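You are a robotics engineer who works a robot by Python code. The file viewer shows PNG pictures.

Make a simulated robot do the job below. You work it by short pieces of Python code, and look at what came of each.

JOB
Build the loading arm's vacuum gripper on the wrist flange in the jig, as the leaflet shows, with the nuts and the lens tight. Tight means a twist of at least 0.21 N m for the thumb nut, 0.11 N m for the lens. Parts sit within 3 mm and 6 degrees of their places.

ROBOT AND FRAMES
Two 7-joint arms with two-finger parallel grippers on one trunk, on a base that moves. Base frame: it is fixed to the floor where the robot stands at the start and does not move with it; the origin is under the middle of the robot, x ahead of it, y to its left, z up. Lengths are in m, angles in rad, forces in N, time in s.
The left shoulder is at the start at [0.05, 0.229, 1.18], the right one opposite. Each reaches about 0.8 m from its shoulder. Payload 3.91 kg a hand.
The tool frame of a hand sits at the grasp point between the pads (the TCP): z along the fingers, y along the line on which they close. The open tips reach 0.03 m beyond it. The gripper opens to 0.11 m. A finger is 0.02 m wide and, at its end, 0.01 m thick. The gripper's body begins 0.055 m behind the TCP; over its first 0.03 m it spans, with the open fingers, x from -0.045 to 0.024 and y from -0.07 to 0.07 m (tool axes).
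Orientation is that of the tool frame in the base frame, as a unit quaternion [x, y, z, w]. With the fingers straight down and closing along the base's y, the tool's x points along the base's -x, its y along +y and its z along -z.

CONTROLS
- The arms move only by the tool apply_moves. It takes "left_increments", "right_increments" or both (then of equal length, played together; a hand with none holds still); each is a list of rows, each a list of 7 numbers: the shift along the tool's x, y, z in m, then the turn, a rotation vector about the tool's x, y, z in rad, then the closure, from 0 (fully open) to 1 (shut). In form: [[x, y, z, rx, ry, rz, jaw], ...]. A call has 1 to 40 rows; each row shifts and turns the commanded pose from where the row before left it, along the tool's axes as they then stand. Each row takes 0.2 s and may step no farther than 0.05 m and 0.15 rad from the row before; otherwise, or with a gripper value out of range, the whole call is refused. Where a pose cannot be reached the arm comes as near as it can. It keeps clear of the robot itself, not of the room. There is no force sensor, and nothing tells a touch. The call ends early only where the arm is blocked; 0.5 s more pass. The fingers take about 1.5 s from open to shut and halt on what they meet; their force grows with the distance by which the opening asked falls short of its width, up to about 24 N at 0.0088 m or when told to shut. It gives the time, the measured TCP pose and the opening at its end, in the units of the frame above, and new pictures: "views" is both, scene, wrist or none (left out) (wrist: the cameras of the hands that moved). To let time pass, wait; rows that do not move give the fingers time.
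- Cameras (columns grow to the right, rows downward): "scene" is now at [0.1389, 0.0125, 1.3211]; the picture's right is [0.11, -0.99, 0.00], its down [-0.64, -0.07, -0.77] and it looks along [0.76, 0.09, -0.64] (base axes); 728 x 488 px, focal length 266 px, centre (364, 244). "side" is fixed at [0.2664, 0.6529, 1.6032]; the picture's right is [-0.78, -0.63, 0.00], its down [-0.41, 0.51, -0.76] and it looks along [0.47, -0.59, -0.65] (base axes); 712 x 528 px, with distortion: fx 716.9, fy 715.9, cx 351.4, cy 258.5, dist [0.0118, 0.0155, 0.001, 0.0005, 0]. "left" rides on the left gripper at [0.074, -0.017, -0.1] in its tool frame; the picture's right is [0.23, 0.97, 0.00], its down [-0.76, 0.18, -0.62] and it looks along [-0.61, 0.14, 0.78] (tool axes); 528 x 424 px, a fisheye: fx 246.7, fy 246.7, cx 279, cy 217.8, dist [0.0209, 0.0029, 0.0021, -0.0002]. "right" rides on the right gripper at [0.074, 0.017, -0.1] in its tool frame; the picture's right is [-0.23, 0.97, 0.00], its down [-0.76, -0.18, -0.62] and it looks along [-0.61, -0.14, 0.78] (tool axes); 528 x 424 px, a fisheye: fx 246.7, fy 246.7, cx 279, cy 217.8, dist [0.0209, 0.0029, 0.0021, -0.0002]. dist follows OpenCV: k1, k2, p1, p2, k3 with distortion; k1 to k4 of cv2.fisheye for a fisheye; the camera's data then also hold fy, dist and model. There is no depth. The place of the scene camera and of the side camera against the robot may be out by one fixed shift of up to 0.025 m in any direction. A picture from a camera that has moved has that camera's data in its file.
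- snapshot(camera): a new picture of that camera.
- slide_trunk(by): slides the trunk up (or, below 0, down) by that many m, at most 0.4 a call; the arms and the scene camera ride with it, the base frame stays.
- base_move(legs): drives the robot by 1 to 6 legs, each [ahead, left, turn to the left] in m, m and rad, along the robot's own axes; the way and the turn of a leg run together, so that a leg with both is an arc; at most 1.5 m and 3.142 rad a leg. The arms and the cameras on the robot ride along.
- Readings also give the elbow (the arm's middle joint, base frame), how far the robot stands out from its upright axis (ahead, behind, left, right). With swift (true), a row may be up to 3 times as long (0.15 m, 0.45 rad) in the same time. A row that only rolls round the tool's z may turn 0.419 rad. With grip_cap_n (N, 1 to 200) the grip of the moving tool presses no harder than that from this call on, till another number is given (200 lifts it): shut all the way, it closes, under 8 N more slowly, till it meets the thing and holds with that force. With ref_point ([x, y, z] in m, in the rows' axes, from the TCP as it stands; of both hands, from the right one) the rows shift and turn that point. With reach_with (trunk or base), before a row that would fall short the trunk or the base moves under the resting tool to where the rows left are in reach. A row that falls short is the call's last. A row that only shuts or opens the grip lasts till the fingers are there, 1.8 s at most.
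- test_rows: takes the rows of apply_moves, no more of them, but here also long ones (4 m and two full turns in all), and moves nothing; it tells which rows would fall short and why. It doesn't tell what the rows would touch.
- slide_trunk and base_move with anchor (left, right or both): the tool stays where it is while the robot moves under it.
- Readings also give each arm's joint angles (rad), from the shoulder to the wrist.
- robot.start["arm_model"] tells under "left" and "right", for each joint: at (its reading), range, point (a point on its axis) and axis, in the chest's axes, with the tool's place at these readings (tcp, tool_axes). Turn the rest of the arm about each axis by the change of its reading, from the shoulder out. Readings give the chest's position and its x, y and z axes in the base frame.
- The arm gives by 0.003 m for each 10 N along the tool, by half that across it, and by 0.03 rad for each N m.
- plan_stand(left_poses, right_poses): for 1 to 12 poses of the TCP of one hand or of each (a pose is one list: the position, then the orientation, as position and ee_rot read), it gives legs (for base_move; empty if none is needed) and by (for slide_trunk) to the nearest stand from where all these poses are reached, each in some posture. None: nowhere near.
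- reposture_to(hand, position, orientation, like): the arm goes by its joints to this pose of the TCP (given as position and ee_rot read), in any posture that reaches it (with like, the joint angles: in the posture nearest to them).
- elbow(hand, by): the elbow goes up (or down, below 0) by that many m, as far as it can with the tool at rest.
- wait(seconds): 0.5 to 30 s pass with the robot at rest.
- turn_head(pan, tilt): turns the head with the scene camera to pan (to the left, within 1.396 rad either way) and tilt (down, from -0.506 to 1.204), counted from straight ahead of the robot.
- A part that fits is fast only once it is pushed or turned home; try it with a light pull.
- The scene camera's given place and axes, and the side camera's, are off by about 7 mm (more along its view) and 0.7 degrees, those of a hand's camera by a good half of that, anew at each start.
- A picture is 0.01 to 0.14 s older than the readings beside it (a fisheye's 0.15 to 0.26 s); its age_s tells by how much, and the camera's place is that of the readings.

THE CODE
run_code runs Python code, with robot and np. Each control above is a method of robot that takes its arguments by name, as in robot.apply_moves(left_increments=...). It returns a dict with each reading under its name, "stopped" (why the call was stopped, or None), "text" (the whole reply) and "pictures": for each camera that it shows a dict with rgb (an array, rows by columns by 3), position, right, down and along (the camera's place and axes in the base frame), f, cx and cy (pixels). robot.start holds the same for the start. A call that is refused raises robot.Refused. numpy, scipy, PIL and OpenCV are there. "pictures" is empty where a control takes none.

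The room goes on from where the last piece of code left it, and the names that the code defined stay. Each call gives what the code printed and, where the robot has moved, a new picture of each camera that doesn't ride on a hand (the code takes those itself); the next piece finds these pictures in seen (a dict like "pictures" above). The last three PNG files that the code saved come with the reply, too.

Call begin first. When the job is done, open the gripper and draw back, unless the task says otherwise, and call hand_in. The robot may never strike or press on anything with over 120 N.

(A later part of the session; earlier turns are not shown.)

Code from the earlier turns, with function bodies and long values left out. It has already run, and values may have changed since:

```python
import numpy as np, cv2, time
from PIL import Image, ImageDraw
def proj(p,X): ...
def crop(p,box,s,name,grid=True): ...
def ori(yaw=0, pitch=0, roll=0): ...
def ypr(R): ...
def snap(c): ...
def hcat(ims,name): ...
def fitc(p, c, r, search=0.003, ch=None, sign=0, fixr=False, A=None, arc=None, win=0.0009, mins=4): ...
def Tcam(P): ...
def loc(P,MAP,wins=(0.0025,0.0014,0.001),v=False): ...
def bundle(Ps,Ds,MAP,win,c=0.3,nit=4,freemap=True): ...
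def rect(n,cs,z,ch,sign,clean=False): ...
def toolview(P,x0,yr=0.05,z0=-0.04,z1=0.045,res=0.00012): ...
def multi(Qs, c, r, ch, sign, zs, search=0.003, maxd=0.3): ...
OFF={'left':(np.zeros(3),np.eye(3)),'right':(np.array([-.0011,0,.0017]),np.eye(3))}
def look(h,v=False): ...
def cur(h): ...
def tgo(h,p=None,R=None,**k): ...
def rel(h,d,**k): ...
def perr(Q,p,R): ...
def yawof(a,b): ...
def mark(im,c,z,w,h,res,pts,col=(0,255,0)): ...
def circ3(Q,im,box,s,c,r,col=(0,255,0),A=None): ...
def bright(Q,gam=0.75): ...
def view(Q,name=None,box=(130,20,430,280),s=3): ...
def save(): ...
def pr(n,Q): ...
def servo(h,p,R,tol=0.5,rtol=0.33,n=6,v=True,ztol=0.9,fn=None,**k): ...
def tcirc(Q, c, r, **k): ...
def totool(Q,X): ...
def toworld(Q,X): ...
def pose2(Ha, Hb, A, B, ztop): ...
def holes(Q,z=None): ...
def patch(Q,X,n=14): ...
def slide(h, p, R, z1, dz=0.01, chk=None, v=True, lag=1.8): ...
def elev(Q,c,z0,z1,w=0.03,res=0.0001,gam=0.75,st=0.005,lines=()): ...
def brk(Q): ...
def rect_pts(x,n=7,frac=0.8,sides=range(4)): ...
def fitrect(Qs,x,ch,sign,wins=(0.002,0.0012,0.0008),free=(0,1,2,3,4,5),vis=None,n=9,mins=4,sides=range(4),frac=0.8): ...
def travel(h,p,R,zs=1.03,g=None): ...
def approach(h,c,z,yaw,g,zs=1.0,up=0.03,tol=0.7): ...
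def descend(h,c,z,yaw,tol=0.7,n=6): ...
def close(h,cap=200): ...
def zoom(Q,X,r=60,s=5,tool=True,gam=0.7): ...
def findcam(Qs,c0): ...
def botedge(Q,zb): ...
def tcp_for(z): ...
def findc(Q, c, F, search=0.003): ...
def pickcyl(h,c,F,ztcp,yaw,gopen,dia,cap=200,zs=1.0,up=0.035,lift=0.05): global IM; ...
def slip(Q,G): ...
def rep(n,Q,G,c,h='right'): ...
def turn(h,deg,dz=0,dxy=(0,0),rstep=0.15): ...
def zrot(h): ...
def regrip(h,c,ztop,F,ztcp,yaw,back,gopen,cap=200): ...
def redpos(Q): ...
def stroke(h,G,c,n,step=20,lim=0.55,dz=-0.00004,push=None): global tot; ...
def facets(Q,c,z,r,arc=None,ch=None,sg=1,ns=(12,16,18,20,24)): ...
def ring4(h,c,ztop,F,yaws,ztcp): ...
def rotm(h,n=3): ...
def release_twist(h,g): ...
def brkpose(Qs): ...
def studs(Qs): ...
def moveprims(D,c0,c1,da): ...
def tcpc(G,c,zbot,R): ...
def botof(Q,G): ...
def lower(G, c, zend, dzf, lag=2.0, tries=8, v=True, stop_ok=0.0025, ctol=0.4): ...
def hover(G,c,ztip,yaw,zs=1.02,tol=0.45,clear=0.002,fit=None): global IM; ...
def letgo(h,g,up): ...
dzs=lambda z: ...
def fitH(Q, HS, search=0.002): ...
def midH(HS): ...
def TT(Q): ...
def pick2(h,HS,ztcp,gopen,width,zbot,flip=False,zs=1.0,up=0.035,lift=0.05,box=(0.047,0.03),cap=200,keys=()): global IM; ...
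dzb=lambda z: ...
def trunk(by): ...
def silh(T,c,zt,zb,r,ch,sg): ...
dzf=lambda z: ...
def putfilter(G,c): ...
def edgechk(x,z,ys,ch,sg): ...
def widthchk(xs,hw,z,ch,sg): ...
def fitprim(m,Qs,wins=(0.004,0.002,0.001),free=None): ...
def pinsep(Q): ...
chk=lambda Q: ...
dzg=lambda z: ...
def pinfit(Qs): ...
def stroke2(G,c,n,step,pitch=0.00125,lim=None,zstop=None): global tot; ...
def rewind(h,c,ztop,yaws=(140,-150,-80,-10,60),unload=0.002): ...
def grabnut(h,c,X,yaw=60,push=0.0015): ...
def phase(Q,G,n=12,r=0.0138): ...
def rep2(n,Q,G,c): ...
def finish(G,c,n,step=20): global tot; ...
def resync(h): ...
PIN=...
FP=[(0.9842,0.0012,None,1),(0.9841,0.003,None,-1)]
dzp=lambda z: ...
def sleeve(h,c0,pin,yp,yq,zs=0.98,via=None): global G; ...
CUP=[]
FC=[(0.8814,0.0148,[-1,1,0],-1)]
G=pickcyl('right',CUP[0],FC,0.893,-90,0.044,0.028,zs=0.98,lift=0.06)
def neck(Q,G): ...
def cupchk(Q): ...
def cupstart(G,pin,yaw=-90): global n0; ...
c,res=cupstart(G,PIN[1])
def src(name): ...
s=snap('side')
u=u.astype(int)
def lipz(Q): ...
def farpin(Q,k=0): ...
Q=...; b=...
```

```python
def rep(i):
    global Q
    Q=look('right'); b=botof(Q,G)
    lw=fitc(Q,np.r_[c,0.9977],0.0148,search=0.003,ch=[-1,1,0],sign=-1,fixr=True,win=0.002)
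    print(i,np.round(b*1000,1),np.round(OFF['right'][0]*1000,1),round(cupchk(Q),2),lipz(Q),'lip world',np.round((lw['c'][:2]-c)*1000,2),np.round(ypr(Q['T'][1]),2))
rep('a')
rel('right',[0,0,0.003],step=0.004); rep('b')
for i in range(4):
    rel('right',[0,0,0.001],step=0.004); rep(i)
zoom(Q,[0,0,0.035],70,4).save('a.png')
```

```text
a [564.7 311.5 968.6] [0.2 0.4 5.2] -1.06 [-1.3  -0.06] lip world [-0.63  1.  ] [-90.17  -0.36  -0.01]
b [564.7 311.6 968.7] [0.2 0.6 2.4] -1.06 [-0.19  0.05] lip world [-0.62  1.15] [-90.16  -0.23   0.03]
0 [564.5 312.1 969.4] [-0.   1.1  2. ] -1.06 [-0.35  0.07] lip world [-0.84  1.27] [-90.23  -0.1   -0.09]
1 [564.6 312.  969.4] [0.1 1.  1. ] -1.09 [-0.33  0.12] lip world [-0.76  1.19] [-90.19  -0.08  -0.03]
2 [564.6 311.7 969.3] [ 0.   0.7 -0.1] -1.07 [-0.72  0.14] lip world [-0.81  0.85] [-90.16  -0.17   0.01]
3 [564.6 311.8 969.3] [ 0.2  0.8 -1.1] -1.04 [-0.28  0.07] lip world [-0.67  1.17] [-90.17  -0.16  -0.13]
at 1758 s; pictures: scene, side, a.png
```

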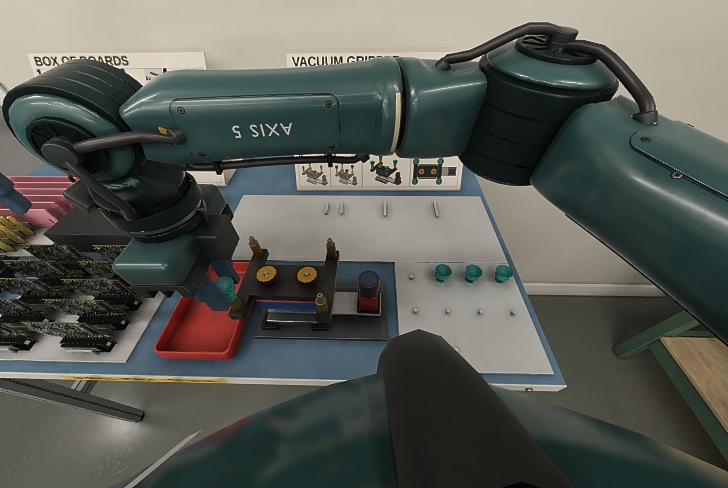

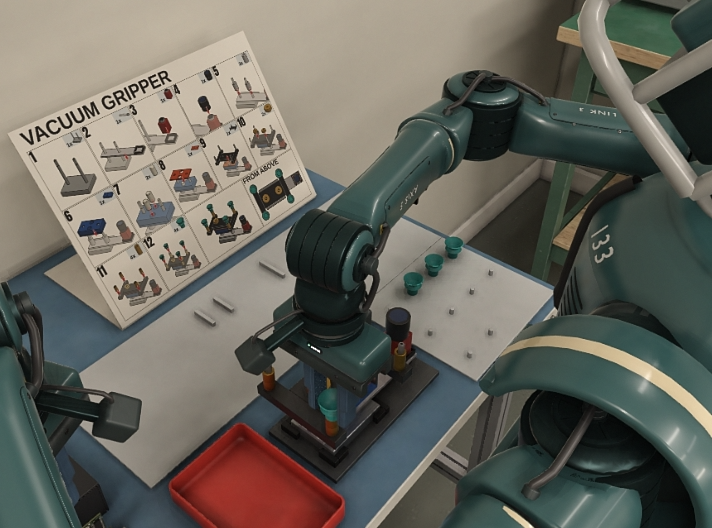

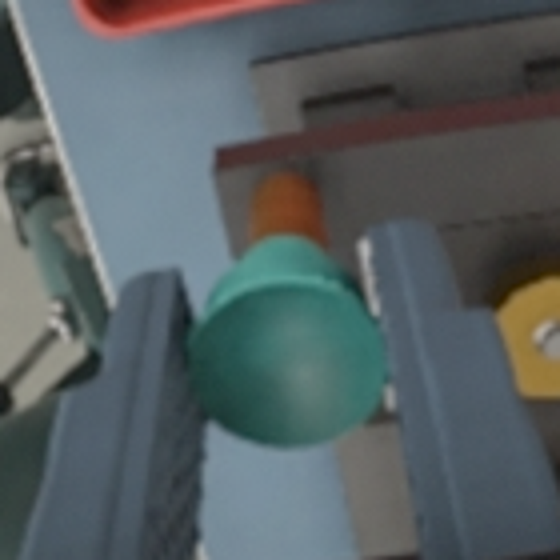

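```python
rel('right',[0,0,-0.0025],step=0.004); rep('n')
IM=[]
letgo('right',0.044,0.06); resync('right')
Q=look('right'); Qs=[Q]
print(Q['T'][0]); 
hcat([zoom(Q,np.r_[c,0.99],70,4,tool=False)],'a.png')
print(farpin(Q,0),farpin(Q,2),farpin(Q,3))
```

```text
n [564.6 311.7 969.2] [0.1 0.7 1.3] -1.06 [-0.49 -0.09] lip world [-0.8  1. ] [-90.19  -0.17  -0.09]
[0.5627 0.312  1.0659]
   fits [(array([660.37, 307.53]), np.float64(1.19), 1.0)]
   fits [(array([656.2 , 187.73]), np.float64(1.48), 0.85), (array([652.32, 184.45]), np.float64(3.23), 0.52)]
   fits [(array([560.18, 190.76]), np.float64(1.21), 0.9)]
[-0.56  0.51] [-0.47  0.18] [-0.37 -0.44]
at 1762 s; pictures: scene, side, b.png, a.png
```

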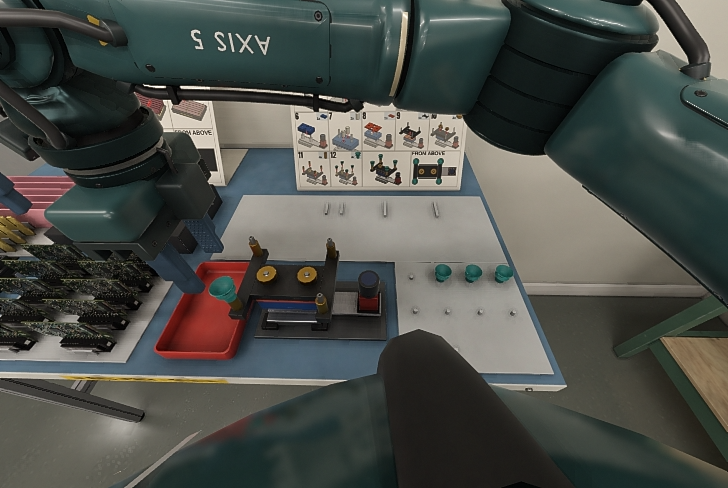

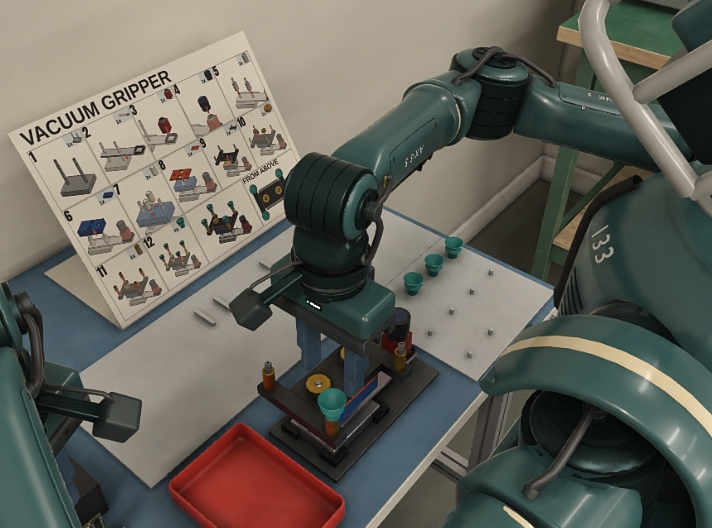

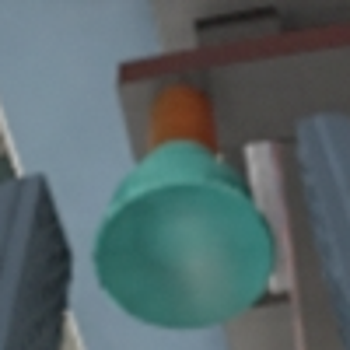

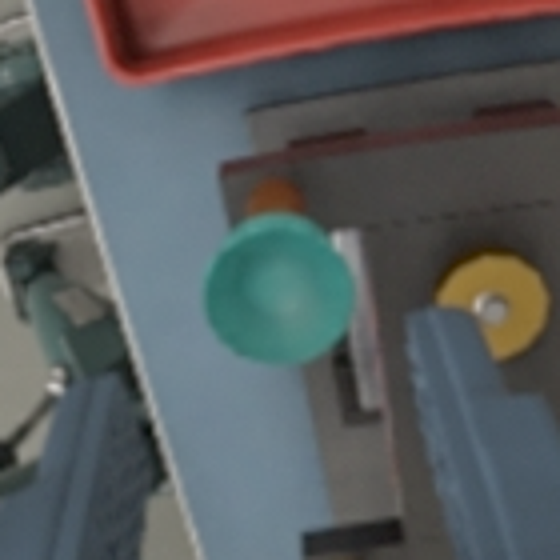

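```python
for p in ([0.59,0.27,1.07],[0.60,0.22,1.07],[0.62,0.17,1.07]):
    tgo('right',p,ori(-90),test=True); Qs.append(look('right'))
print('cup1',multi(Qs,c,0.0148,[-1,1,0],-1,[0.998]))
tgo('right',[0.66,0.03,1.06],ori(-90),test=True)
G=pickcyl('right',CUP[1],FC,0.893,-90,0.044,0.028,zs=0.98,lift=0.06); print(G)
```

```text
cup1 (2, array([564.76, 311.36, 997.89]), np.float64(14.95), np.float64(0.14))
   fits [(array([670.87,  -6.86]), np.float64(14.87), 0.73)]
at grasp [-0.09 -0.01  0.39] [-0.02 -0.3   0.06]
   fits [(array([670.73,  -6.99]), np.float64(14.99), 0.6)]
gap 0.0281 T [ 0.6707 -0.0068  0.8933] [-89.94   0.01   0.3 ]
   fits [(array([-0.06,  0.38]), np.float64(15.02), 0.6)]
   fits [(array([0.3 , 0.18]), np.float64(14.7), 0.48)]
{'c': array([0.    , 0.0002]), 'c0': array([-0.0001, -0.0001]), 'FT': [(np.float64(0.011926021812415517), 0.0148, [-1, 1, 0], -1)], 'zb': np.float64(0.0393261136462173), 'h': 'right'}
at 1781 s; pictures: scene, side, a.png
```

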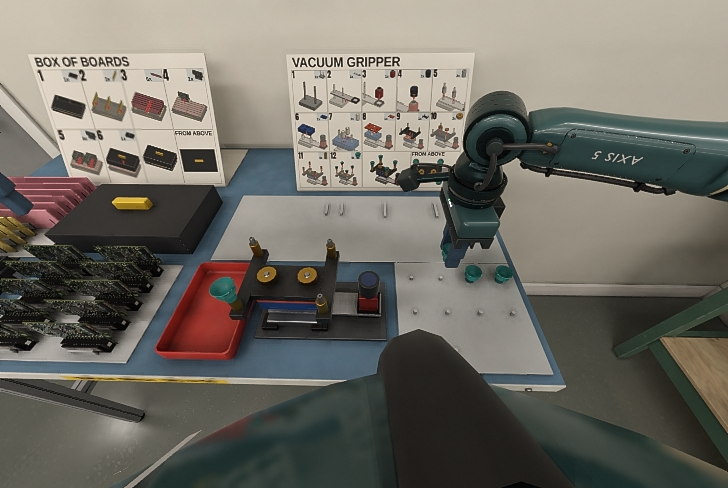

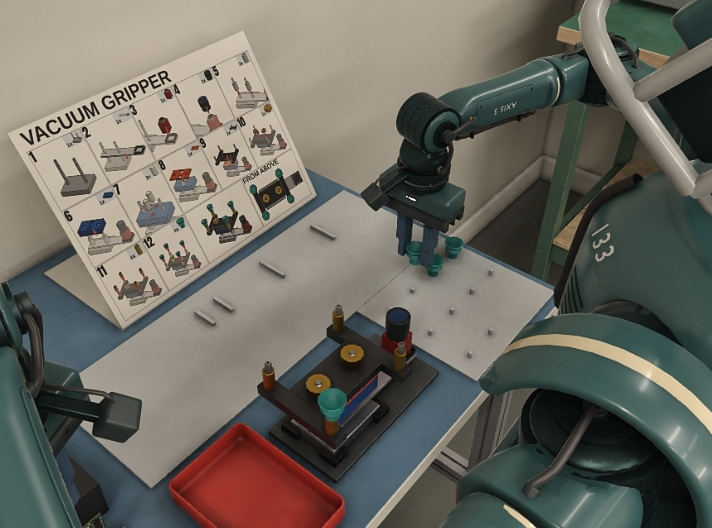

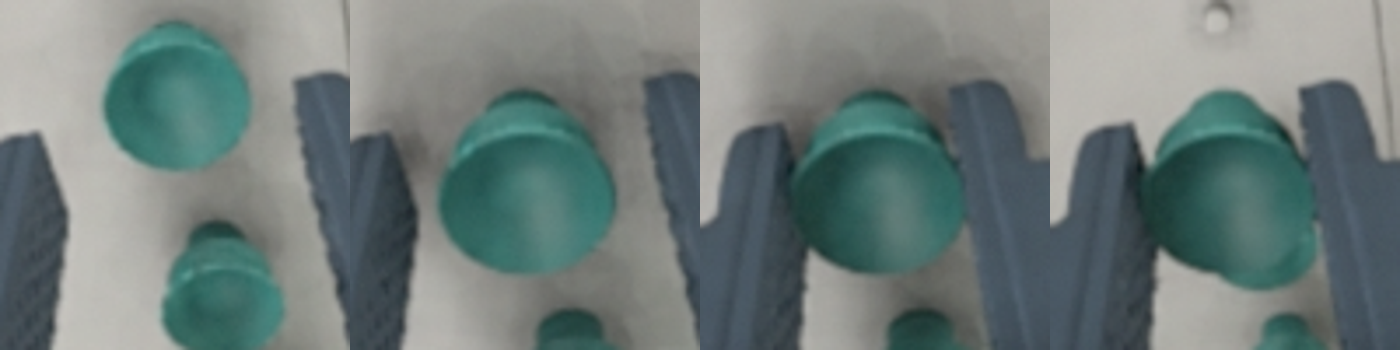

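```python
c,res=cupstart(G,np.array([0.6606,0.3073]))
```

```text
fits [(array([660.53, 308.25]), np.float64(1.06), 1.0), (array([660.6 , 308.14]), np.float64(3.14), 0.94)]
hover [-0.23 -0.24] 985.8 [-89.72   0.05   0.19]
985.8(-0.2,-0.2|0.0)[0.4] 984.6(-0.1,-1.1|0.3)[0.4] 983.1(0.9,-1.0|0.3)[0.4] 981.5(-0.2,0.8|0.1)[0.4] 980.1(0.1,0.1|0.0)[-0.0] 978.3(0.0,-0.2|-0.3)[-0.0] 977.5(0.1,-0.3|0.4)[0.1] 976.3(-0.0,1.1|0.7)[0.1] 976.1(0.1,-0.0|1.8)[0.0] 975.4(0.1,-0.3|2.6)[0.0] 975.4(0.1,0.2|2.6)[0.0]
JAM
at 1803 s; pictures: scene, side, b.png
```

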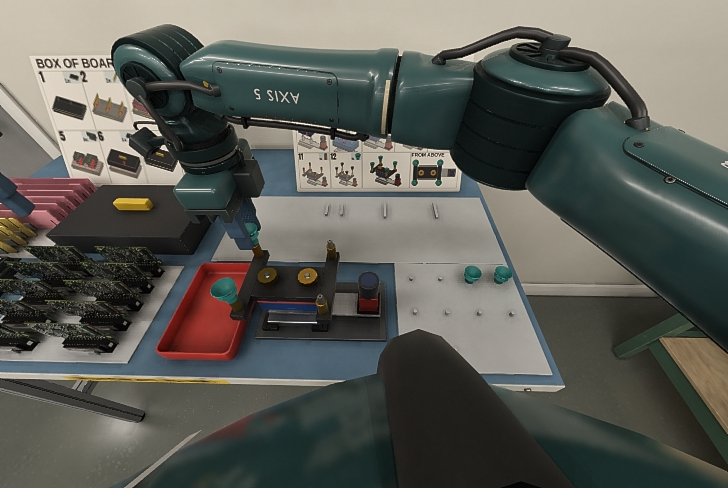

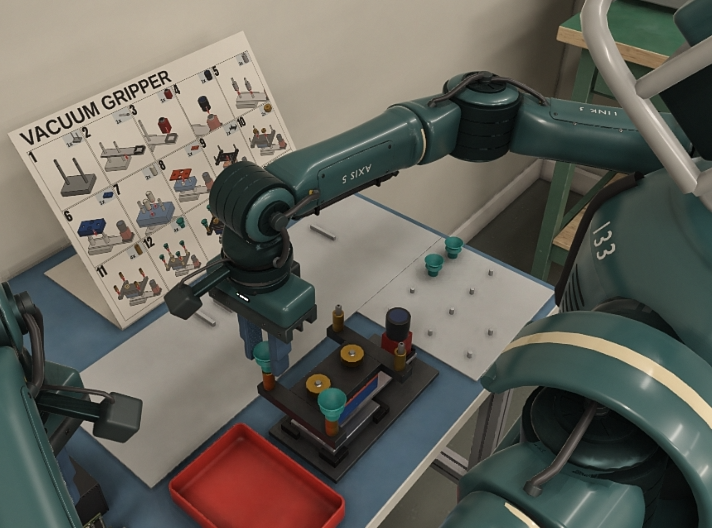

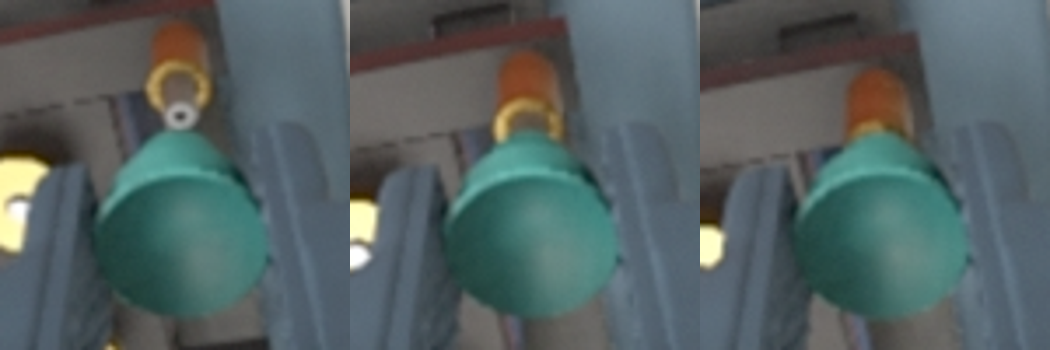

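```python
def rep(i):
    global Q
    Q=look('right'); b=botof(Q,G)
    print(i,np.round((b-np.r_[c,0])*1000,1),'off',np.round(OFF['right'][0]*1000,1),'slip',round(cupchk(Q),2),np.round(ypr(Q['T'][1]),2)); return b
rep('s')
for i in range(3):
    rel('right',[0,0,-0.001],step=0.004); b=rep(i)
    if b[2]<0.9712 or abs(cupchk(Q))>0.9: break
zoom(Q,[0,0,0.035],70,4).save('a.png')
```

```text
s [  0.2  -0.4 975.3] off [1.4 0.3 2. ] slip 0.01 [-89.87  -0.07   0.25]
0 [  0.1  -0.3 975.4] off [1.4 0.4 3. ] slip -0.04 [-89.87  -0.07   0.26]
1 [  0.3  -0.5 975. ] off [1.4 0.2 3.6] slip -0.05 [-89.95  -0.03   0.37]
2 [  0.2  -0.2 973. ] off [1.3 0.5 2.6] slip -0.14 [-89.96  -0.07   0.4 ]
at 1806 s; pictures: scene, side, a.png
```

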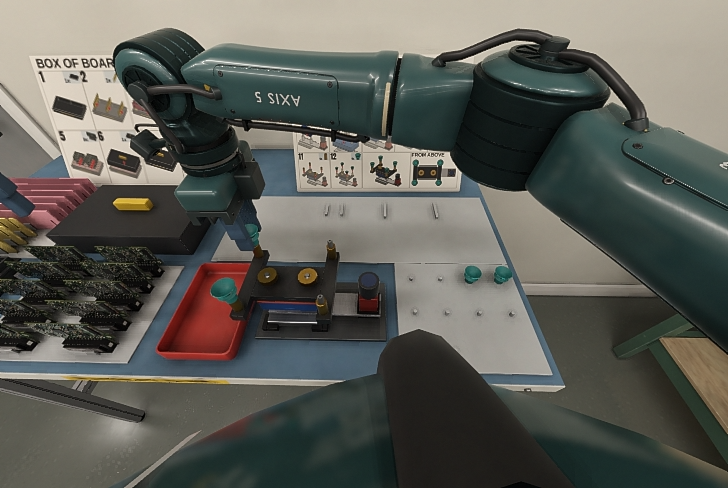

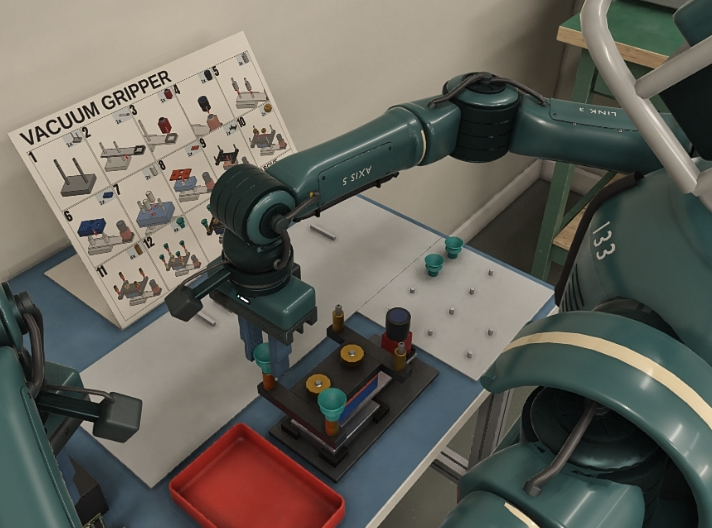

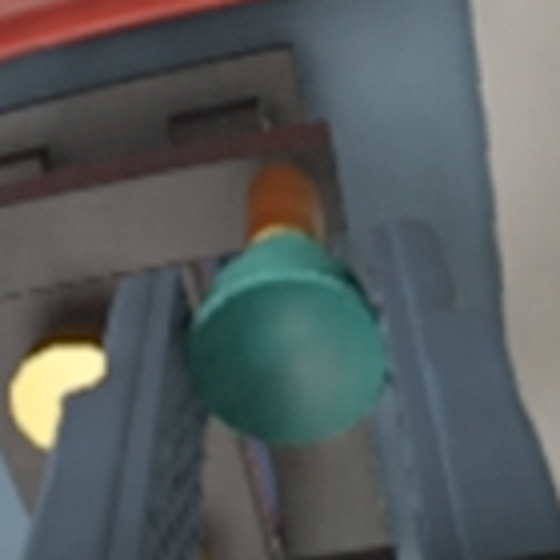

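```python
for i in range(6):
    rel('right',[0,0,-0.001],step=0.004); b=rep(i)
    if abs(cupchk(Q))>0.7 or OFF['right'][0][2]>0.0052: break
zoom(Q,[0,0,0.035],70,4).save('a.png')
```

```text
0 [  0.1   0.6 973. ] off [1.2 1.2 3.6] slip -0.17 [-89.98  -0.12   0.41]
1 [  0.1  -0.8 971.7] off [ 1.3 -0.1  3.3] slip -0.22 [-89.95  -0.12   0.41]
2 [  0.1   0.3 970.4] off [1.3 1.  3.1] slip -0.04 [-89.89  -0.1    0.26]
3 [  0.2   0.3 970.2] off [1.4 0.9 3.8] slip -0.03 [-89.91  -0.11   0.3 ]
4 [  0.4  -0.3 969.6] off [1.5 0.3 4.3] slip -0.04 [-89.91  -0.06   0.48]
5 [  0.4  -0.4 969.6] off [1.4 0.3 5.3] slip -0.05 [-89.93  -0.14   0.51]
at 1811 s; pictures: scene, side, a.png
```

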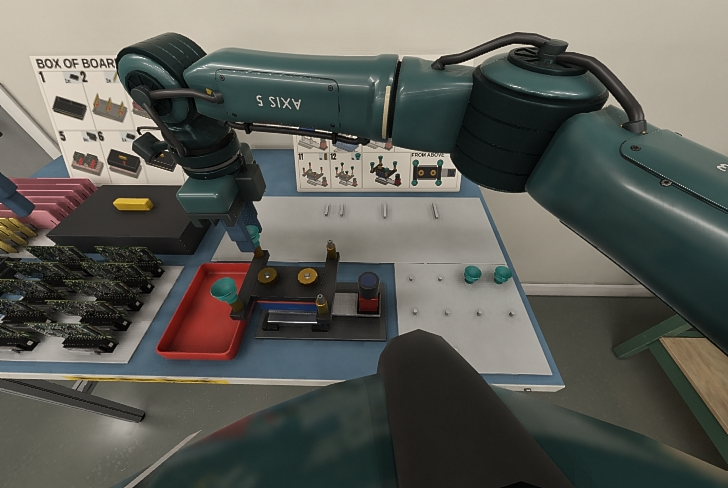

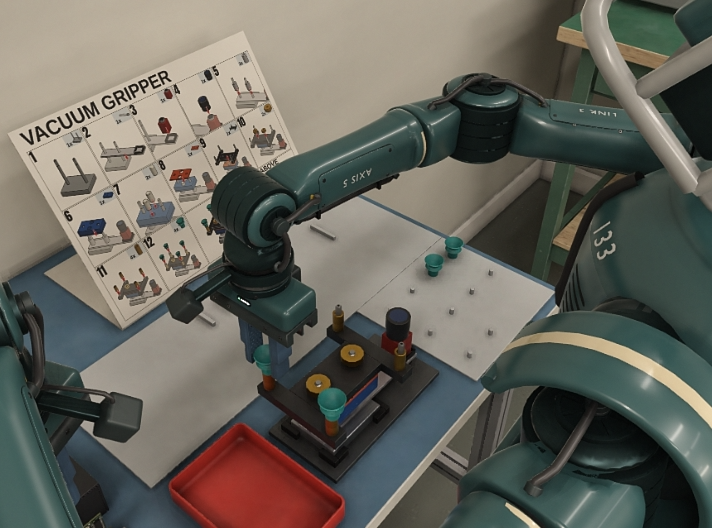

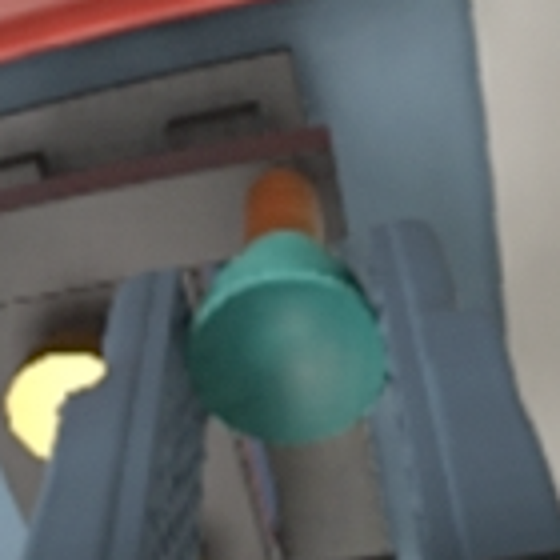

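```python
def pulltest(free=-0.0003):
    rel('right',[0,0,OFF['right'][0][2]-free],step=0.004); b0=rep('neutral')
    rel('right',[0,0,0.0016],step=0.004); b1=rep('pull')
    rel('right',[0,0,-0.0022],step=0.004); b2=rep('back')
    return b0,b1,b2
b0,b1,b2=pulltest()
assert b1[2]<0.9712
IM=[]; letgo('right',0.044,0.06); resync('right'); Qs=[look('right')]
for p in ([0.63,0.27,1.07],[0.61,0.23,1.07],[0.64,0.20,1.07]):
    tgo('right',p,ori(-90),test=True); Qs.append(look('right'))
print('cup2',multi(Qs,c,0.0148,[-1,1,0],-1,[0.998]))
print('cup1',multi(Qs,PIN[1],0.0148,[-1,1,0],-1,[0.998]))
for k in (2,3): print(k,multi(Qs,PIN[k],0.0012,None,1,[0.9842]))
```

```text
neutral [  0.    0.3 969.9] off [ 1.2  1.  -0. ] slip -0.03 [-89.9   -0.02   0.34]
pull [ -0.5   0.6 970.7] off [ 0.8  1.3 -0.9] slip -0.07 [-89.79  -0.02   0.21]
back [ -0.1   0.1 970.6] off [1.1 0.9 1.2] slip -0.01 [-89.89   0.09   0.33]
cup2 (3, array([660.08, 307.93, 998.47]), np.float64(15.03), np.float64(0.1))
cup1 (4, array([564.79, 311.17, 998.16]), np.float64(14.89), np.float64(0.27))
2 None
3 None
at 1822 s; pictures: scene, side, b.png
```

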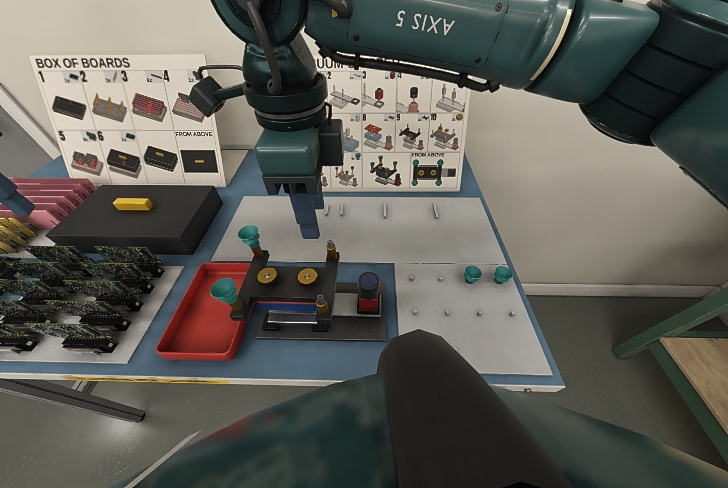

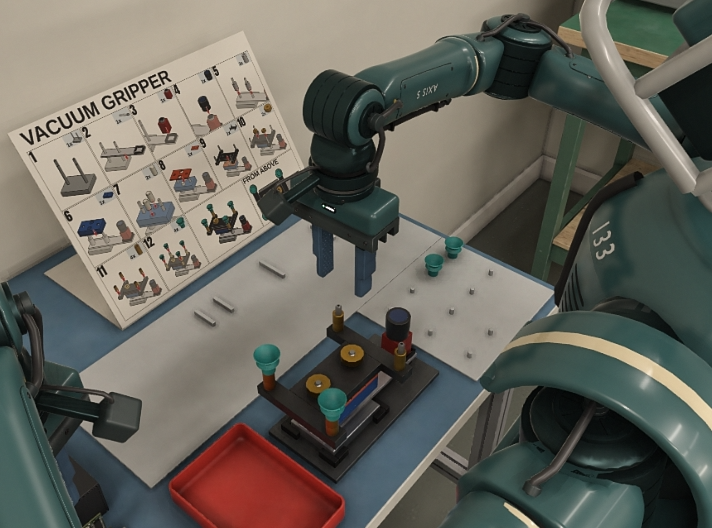

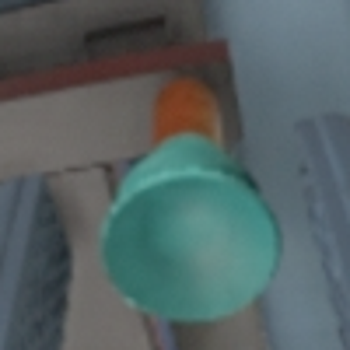

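```python
tgo('right',[0.66,0.0,1.06],ori(-90),test=True)
G=pickcyl('right',CUP[2],FC,0.893,-90,0.044,0.028,zs=0.98,lift=0.06); print(G)
c,res=cupstart(G,np.array([0.6559,0.1872]))
```

```text
fits [(array([669.86, -62.26]), np.float64(14.75), 0.67)]
at grasp [-0.1   0.24  0.11] [-0.27 -0.1  -0.07]
   fits [(array([670.03, -62.3 ]), np.float64(14.95), 0.6)]
gap 0.0282 T [ 0.6698 -0.062   0.8931] [-90.08   0.28   0.11]
   fits [(array([0.08, 0.2 ]), np.float64(14.96), 0.5)]
   fits [(array([0.44, 0.1 ]), np.float64(14.64), 0.46)]
{'c': array([0.0001, 0.0002]), 'c0': array([-0.0002,  0.0003]), 'FT': [(np.float64(0.011715173069424819), 0.0148, [-1, 1, 0], -1)], 'zb': np.float64(0.039113508538567765), 'h': 'right'}
   fits [(array([656.29, 187.64]), np.float64(1.06), 1.0), (array([656.3 , 187.48]), np.float64(3.08), 1.0)]
hover [ 0.34 -0.36] 985.4 [-90.15   0.22   0.14]
985.4(0.3,-0.4|0.0)[0.3] 984.0(0.5,0.1|0.2)[0.3] 982.9(-0.4,0.1|0.5)[0.3] 981.3(0.3,-0.2|0.4)[0.8] 980.0(0.3,-0.2|0.3)[0.7] 979.0(0.3,-0.1|0.6)[0.7] 977.2(0.3,-0.1|0.3)[0.6] 976.5(0.3,-0.2|0.9)[0.6] 975.9(0.4,-0.2|1.6)[0.5] 975.1(0.4,0.0|2.3)[0.2] 975.2(0.4,0.0|2.4)[0.2]
JAM
at 1861 s; pictures: scene, side, a.png, b.png
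```

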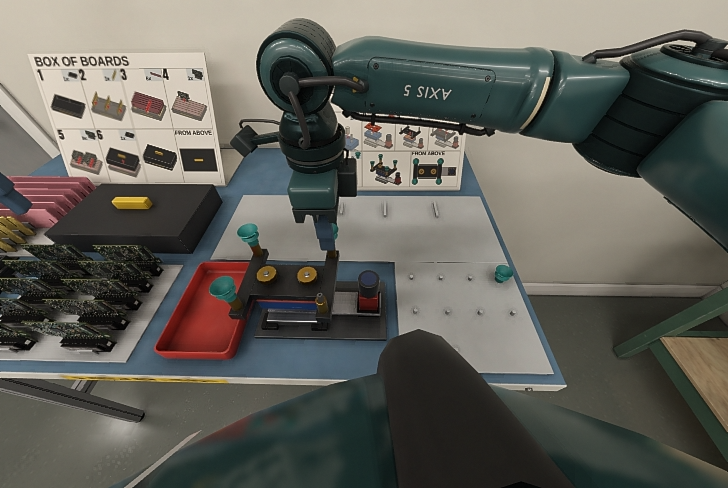

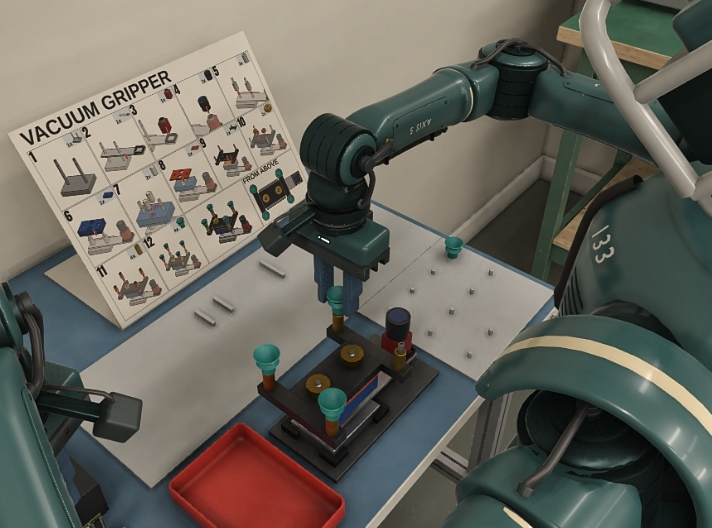

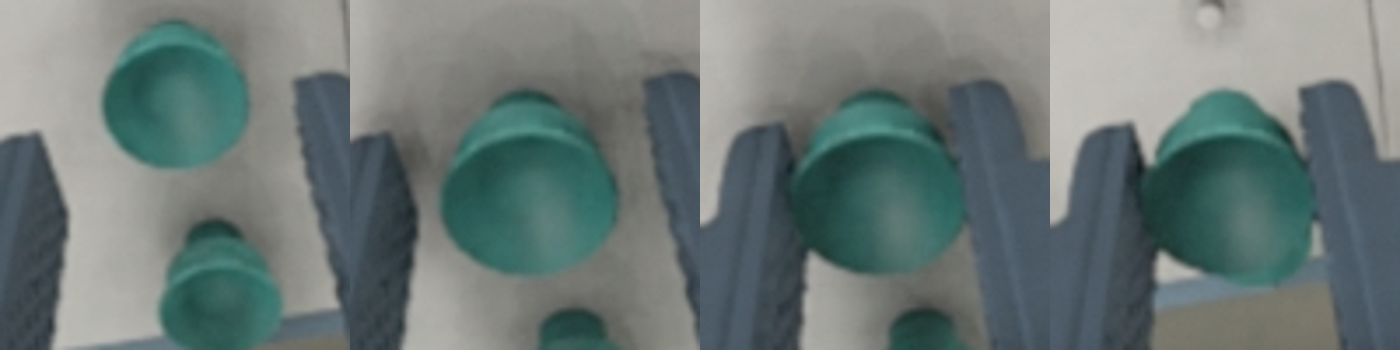

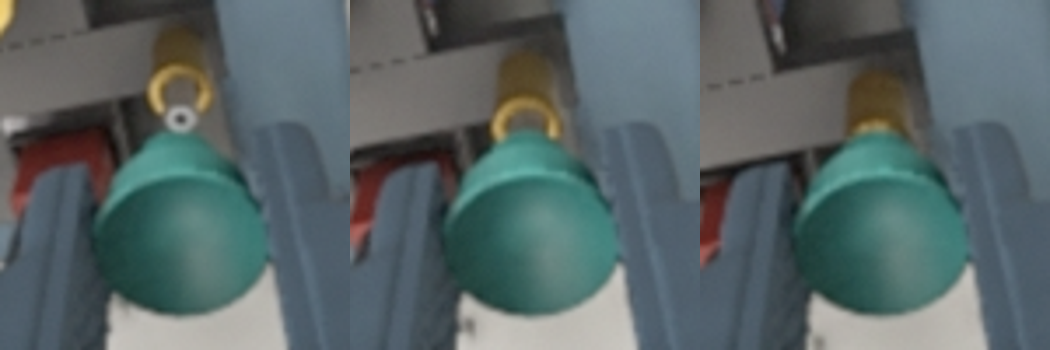

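```python
def opp(Q,p):
    f=fitc(Q,np.r_[p[:2],0.9982],0.0149,search=0.004,ch=[-1,1,0],sign=-1,fixr=True,win=0.002); return np.round((f['c'][:2]-np.array(p[:2]))*1000,2),f['inl']
def presshome(po,free,n=12):
    rep('s'); o0=opp(Q,po)[0]
    for i in range(n):
        rel('right',[0,0,-0.001],step=0.004); b=rep(i); o=opp(Q,po); print('     opp',o)
        if abs(cupchk(Q))>1.0 or OFF['right'][0][2]-free>0.0053 or (o[1]>0.6 and np.linalg.norm(o[0]-o0)>1.8): break
    zoom(Q,[0,0,0.035],70,4).save('a.png')
Q=look('right'); free=OFF['right'][0][2]-0.0026; print(free)
presshome(np.array([0.5648,0.3112]),free)
```

```text
0.0008654601774783967
s [  0.4   0.  975.2] off [ 0.8 -0.6  3.6] slip 0.17 [-90.24   0.19   0.18]
0 [  0.4   0.1 974.6] off [ 0.7 -0.7  4. ] slip 0.27 [-90.1    0.     0.31]
     opp (array([ 0.14, -0.45]), np.float64(0.69))
1 [  0.4   0.  973.1] off [ 0.7 -0.7  3.5] slip 0.29 [-90.13   0.03   0.28]
     opp (array([ 0.2, -0.3]), np.float64(0.67))
2 [  0.3   0.1 971.9] off [ 0.6 -0.6  3.3] slip 0.45 [-90.13   0.06   0.28]
     opp (array([ 0.06, -0.16]), np.float64(0.65))
3 [  0.4   0.1 970.2] off [ 0.8 -0.5  2.6] slip 0.48 [-90.13   0.19   0.11]
     opp (array([ 0.06, -0.2 ]), np.float64(0.62))
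4 [  0.4   0.1 970.2] off [ 0.7 -0.6  3.6] slip 0.48 [-90.18   0.15   0.29]
     opp (array([-0.19, -0.18]), np.float64(0.67))
5 [  0.5   0.1 970. ] off [ 0.8 -0.6  4.4] slip 0.49 [-90.17   0.12   0.34]
     opp (array([-0.12, -0.15]), np.float64(0.6))
6 [  0.4   0.2 969.7] off [ 0.6 -0.4  5.1] slip 0.42 [-90.25   0.26   0.51]
     opp (array([ 0.15, -0.18]), np.float64(0.62))
7 [  0.4   0.3 969.7] off [ 0.5 -0.4  6. ] slip 0.36 [-90.19   0.11   0.57]
     opp (array([ 0.07, -0.31]), np.float64(0.56))
8 [  0.4   0.3 969.6] off [ 0.5 -0.4  7. ] slip 0.35 [-90.19   0.1    0.57]
     opp (array([ 0.1 , -0.23]), np.float64(0.65))
at 1871 s; pictures: scene, side, a.png
```

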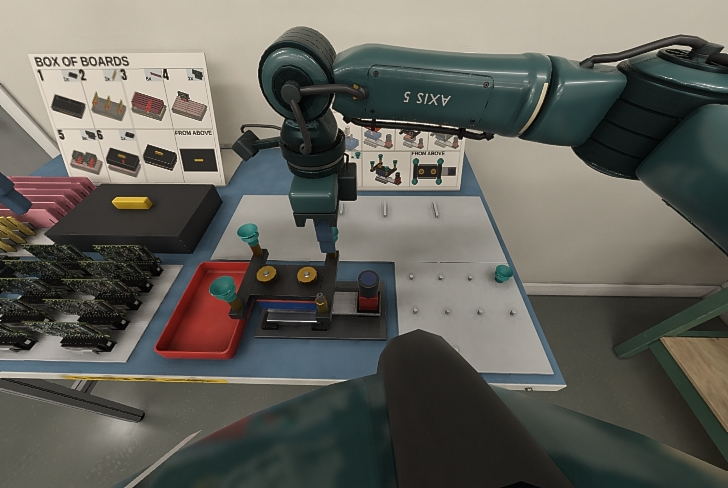

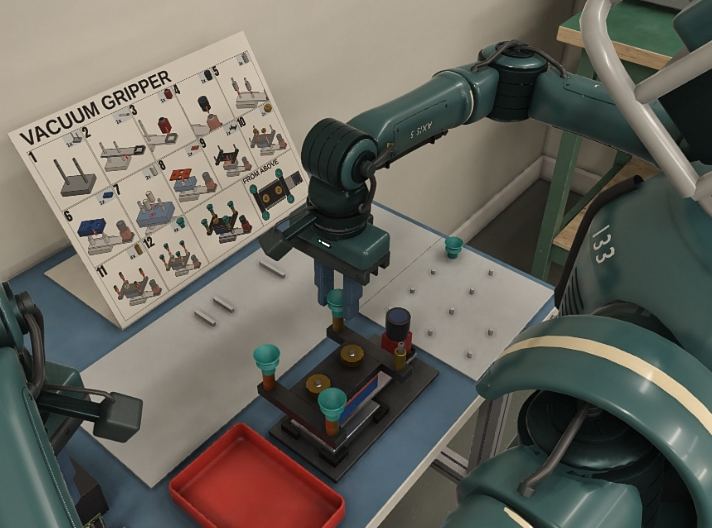

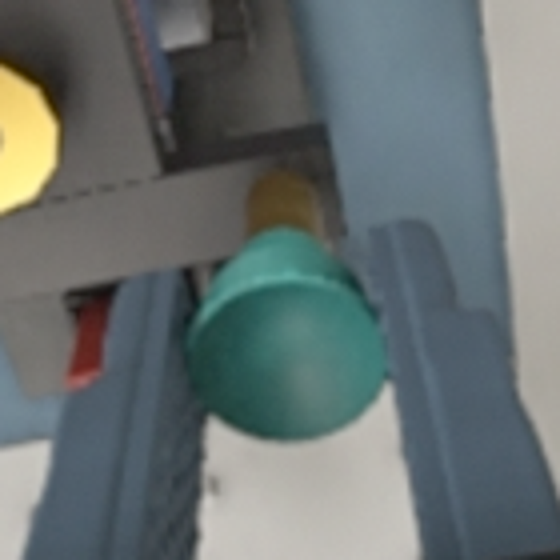

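```python
b0,b1,b2=pulltest(free)
assert b1[2]<0.9712
IM=[]; letgo('right',0.044,0.06); resync('right'); Qs=[look('right')]
for p in ([0.63,0.15,1.07],[0.60,0.12,1.07],[0.64,0.09,1.07]):
    tgo('right',p,ori(-90),test=True); Qs.append(look('right'))
print('cup3',multi(Qs,c,0.0148,[-1,1,0],-1,[0.998]))
print('cup2',multi(Qs,PIN[0],0.0148,[-1,1,0],-1,[0.998]))
print('pin3',multi(Qs,PIN[3],0.0012,None,1,[0.9842]), [farpin(q,3) for q in Qs])
tgo('right',[0.66,-0.03,1.06],ori(-90),test=True)
G=pickcyl('right',CUP[3],FC,0.893,-90,0.044,0.028,zs=0.98,lift=0.06); print(G)
```

```text
neutral [  0.2   0.2 969.7] off [ 0.4 -0.5  1. ] slip 0.31 [-90.15   0.04   0.45]
pull [  0.1   0.2 970. ] off [ 0.4 -0.6 -0.4] slip 0.35 [-90.19   0.04   0.32]
back [  0.1   0.1 969.9] off [ 0.4 -0.5  1.8] slip 0.36 [-90.22   0.19   0.38]
cup3 (4, array([655.89, 187.69, 998.04]), np.float64(15.0), np.float64(0.16))
cup2 None
   fits [(array([560.63, 191.26]), np.float64(1.01), 1.0), (array([560.49, 191.07]), np.float64(3.28), 0.9)]
   fits [(array([560.36, 191.01]), np.float64(1.07), 1.0), (array([560.53, 191.04]), np.float64(2.85), 0.77)]
   fits [(array([560.52, 191.12]), np.float64(1.11), 1.0), (array([560.58, 191.08]), np.float64(2.89), 1.0)]
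   fits [(array([560.51, 190.89]), np.float64(1.12), 1.0), (array([560.42, 190.92]), np.float64(3.07), 0.96)]
pin3 (4, array([560.28, 191.  , 983.7 ]), np.float64(1.1), np.float64(0.12)) [array([ 0.03, -0.02]), array([-0.14, -0.18]), array([ 0. , -0.1]), array([-0.08, -0.29])]
   fits [(array([ 668.19, -116.94]), np.float64(14.85), 0.58)]
at grasp [0.33 0.16 0.16] [-0.01 -0.18 -0.16]
   fits [(array([ 668.88, -116.88]), np.float64(14.98), 0.58)]
gap 0.028 T [ 0.6685 -0.1169  0.8932] [-90.17   0.01   0.18]
   fits [(array([0.17, 0.25]), np.float64(14.98), 0.46)]
   fits [(array([0.03, 0.22]), np.float64(15.01), 0.62)]
{'c': array([0.0001, 0.0002]), 'c0': array([-0.    ,  0.0003]), 'FT': [(np.float64(0.011751382785956284), 0.0148, [-1, 1, 0], -1)], 'zb': np.float64(0.039150272610271486), 'h': 'right'}
at 1894 s; pictures: scene, side, b.png, a.png
```

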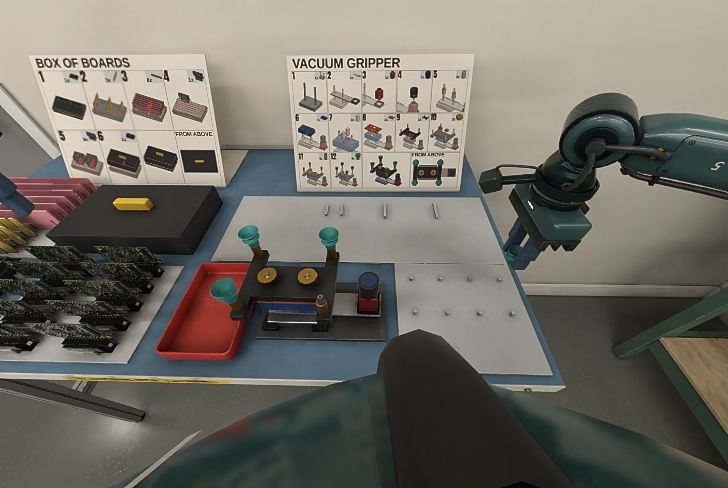

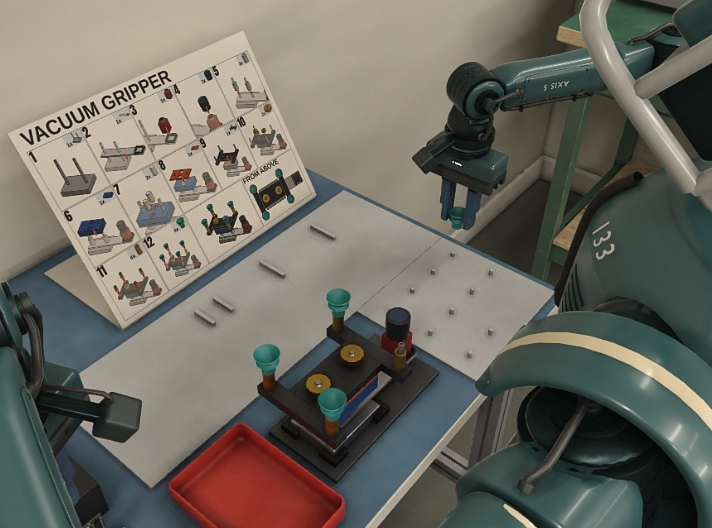

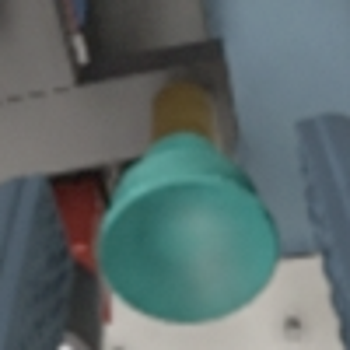

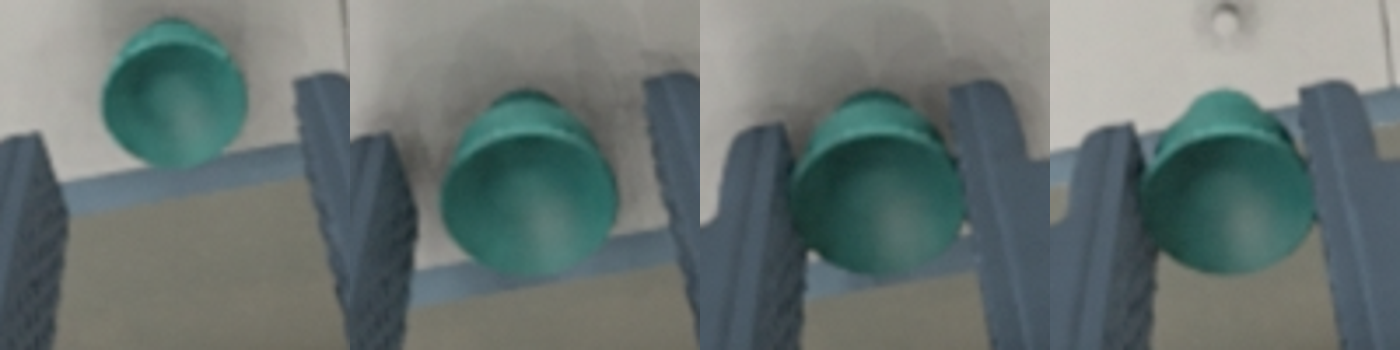

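```python
c,res=cupstart(G,np.array([0.5605,0.1911]))
```

```text
fits [(array([560.76, 191.24]), np.float64(1.04), 1.0), (array([560.76, 191.15]), np.float64(3.07), 1.0)]
hover [ 0.24 -0.29] 986.1 [-90.12   0.08   0.17]
986.1(0.2,-0.3|0.0)[0.3] 984.8(0.2,-0.2|0.2)[0.2] 984.2(0.1,-0.3|1.1)[0.3] 982.6(0.1,-0.2|0.8)[0.3] 981.3(0.0,-0.7|0.6)[0.7] 979.6(0.1,-0.6|-0.0)[0.8] 978.8(0.0,-0.5|0.6)[0.8] 977.3(0.0,-0.3|0.6)[0.5] 976.0(-0.0,0.1|0.5)[0.1] 975.5(-0.0,0.4|1.2)[-0.3] 974.8(0.1,0.5|1.9)[-0.4] 972.6(-0.0,0.4|1.2)[-0.5] 971.5(-0.0,0.4|0.4)[-0.5] 971.4(-0.0,0.4|0.4)[-0.5] 970.1(0.0,0.4|-0.4)[-0.2]
down
at 1918 s; pictures: scene, side, b.png
```

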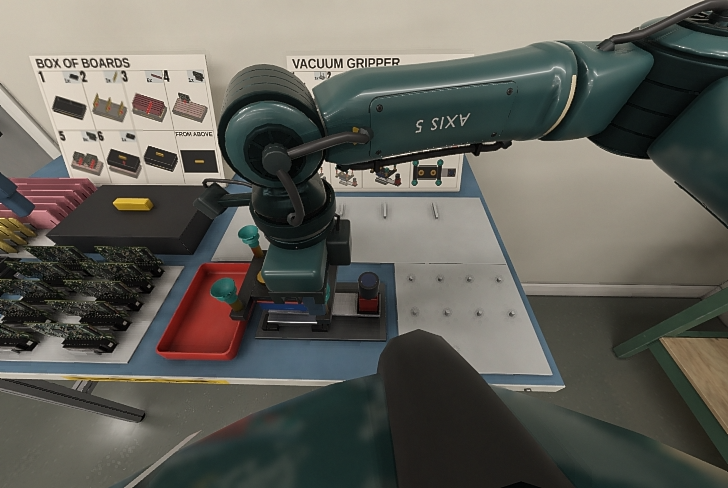

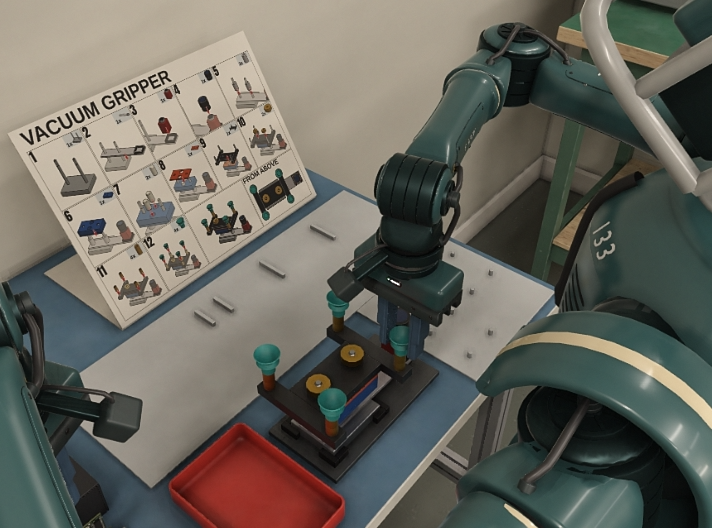

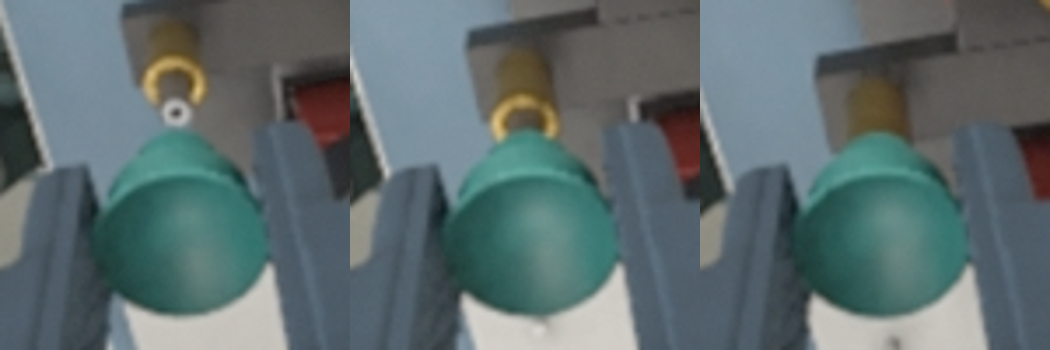

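```python
Q=look('right'); free=OFF['right'][0][2]-0.0018; print(free)
presshome(np.array([0.6601,0.3079]),free,n=4)
```

```text
0.0029278112051882815
s [ -0.1   0.4 970.1] off [ 0.6 -0.4  4.7] slip -0.23 [-90.18  -0.     0.17]
0 [ -0.    0.3 970.1] off [ 0.7 -0.6  5.7] slip -0.21 [-90.09  -0.19   0.07]
     opp (array([ 2.8, -4. ]), 0)
1 [ -0.    0.4 969.9] off [ 0.7 -0.6  6.5] slip -0.19 [-90.08  -0.21   0.09]
     opp (array([ 2.2, -4. ]), 0)
2 [ -0.1   0.3 969.6] off [ 0.6 -0.6  7.2] slip -0.19 [-90.09  -0.2    0.15]
     opp (array([ 4., -4.]), 0)
3 [ -0.    0.3 969.5] off [ 0.6 -0.6  8.1] slip -0.24 [-90.11  -0.24   0.17]
     opp (array([ 3.6, -4. ]), 0)
at 1922 s; pictures: scene, side, a.png
```

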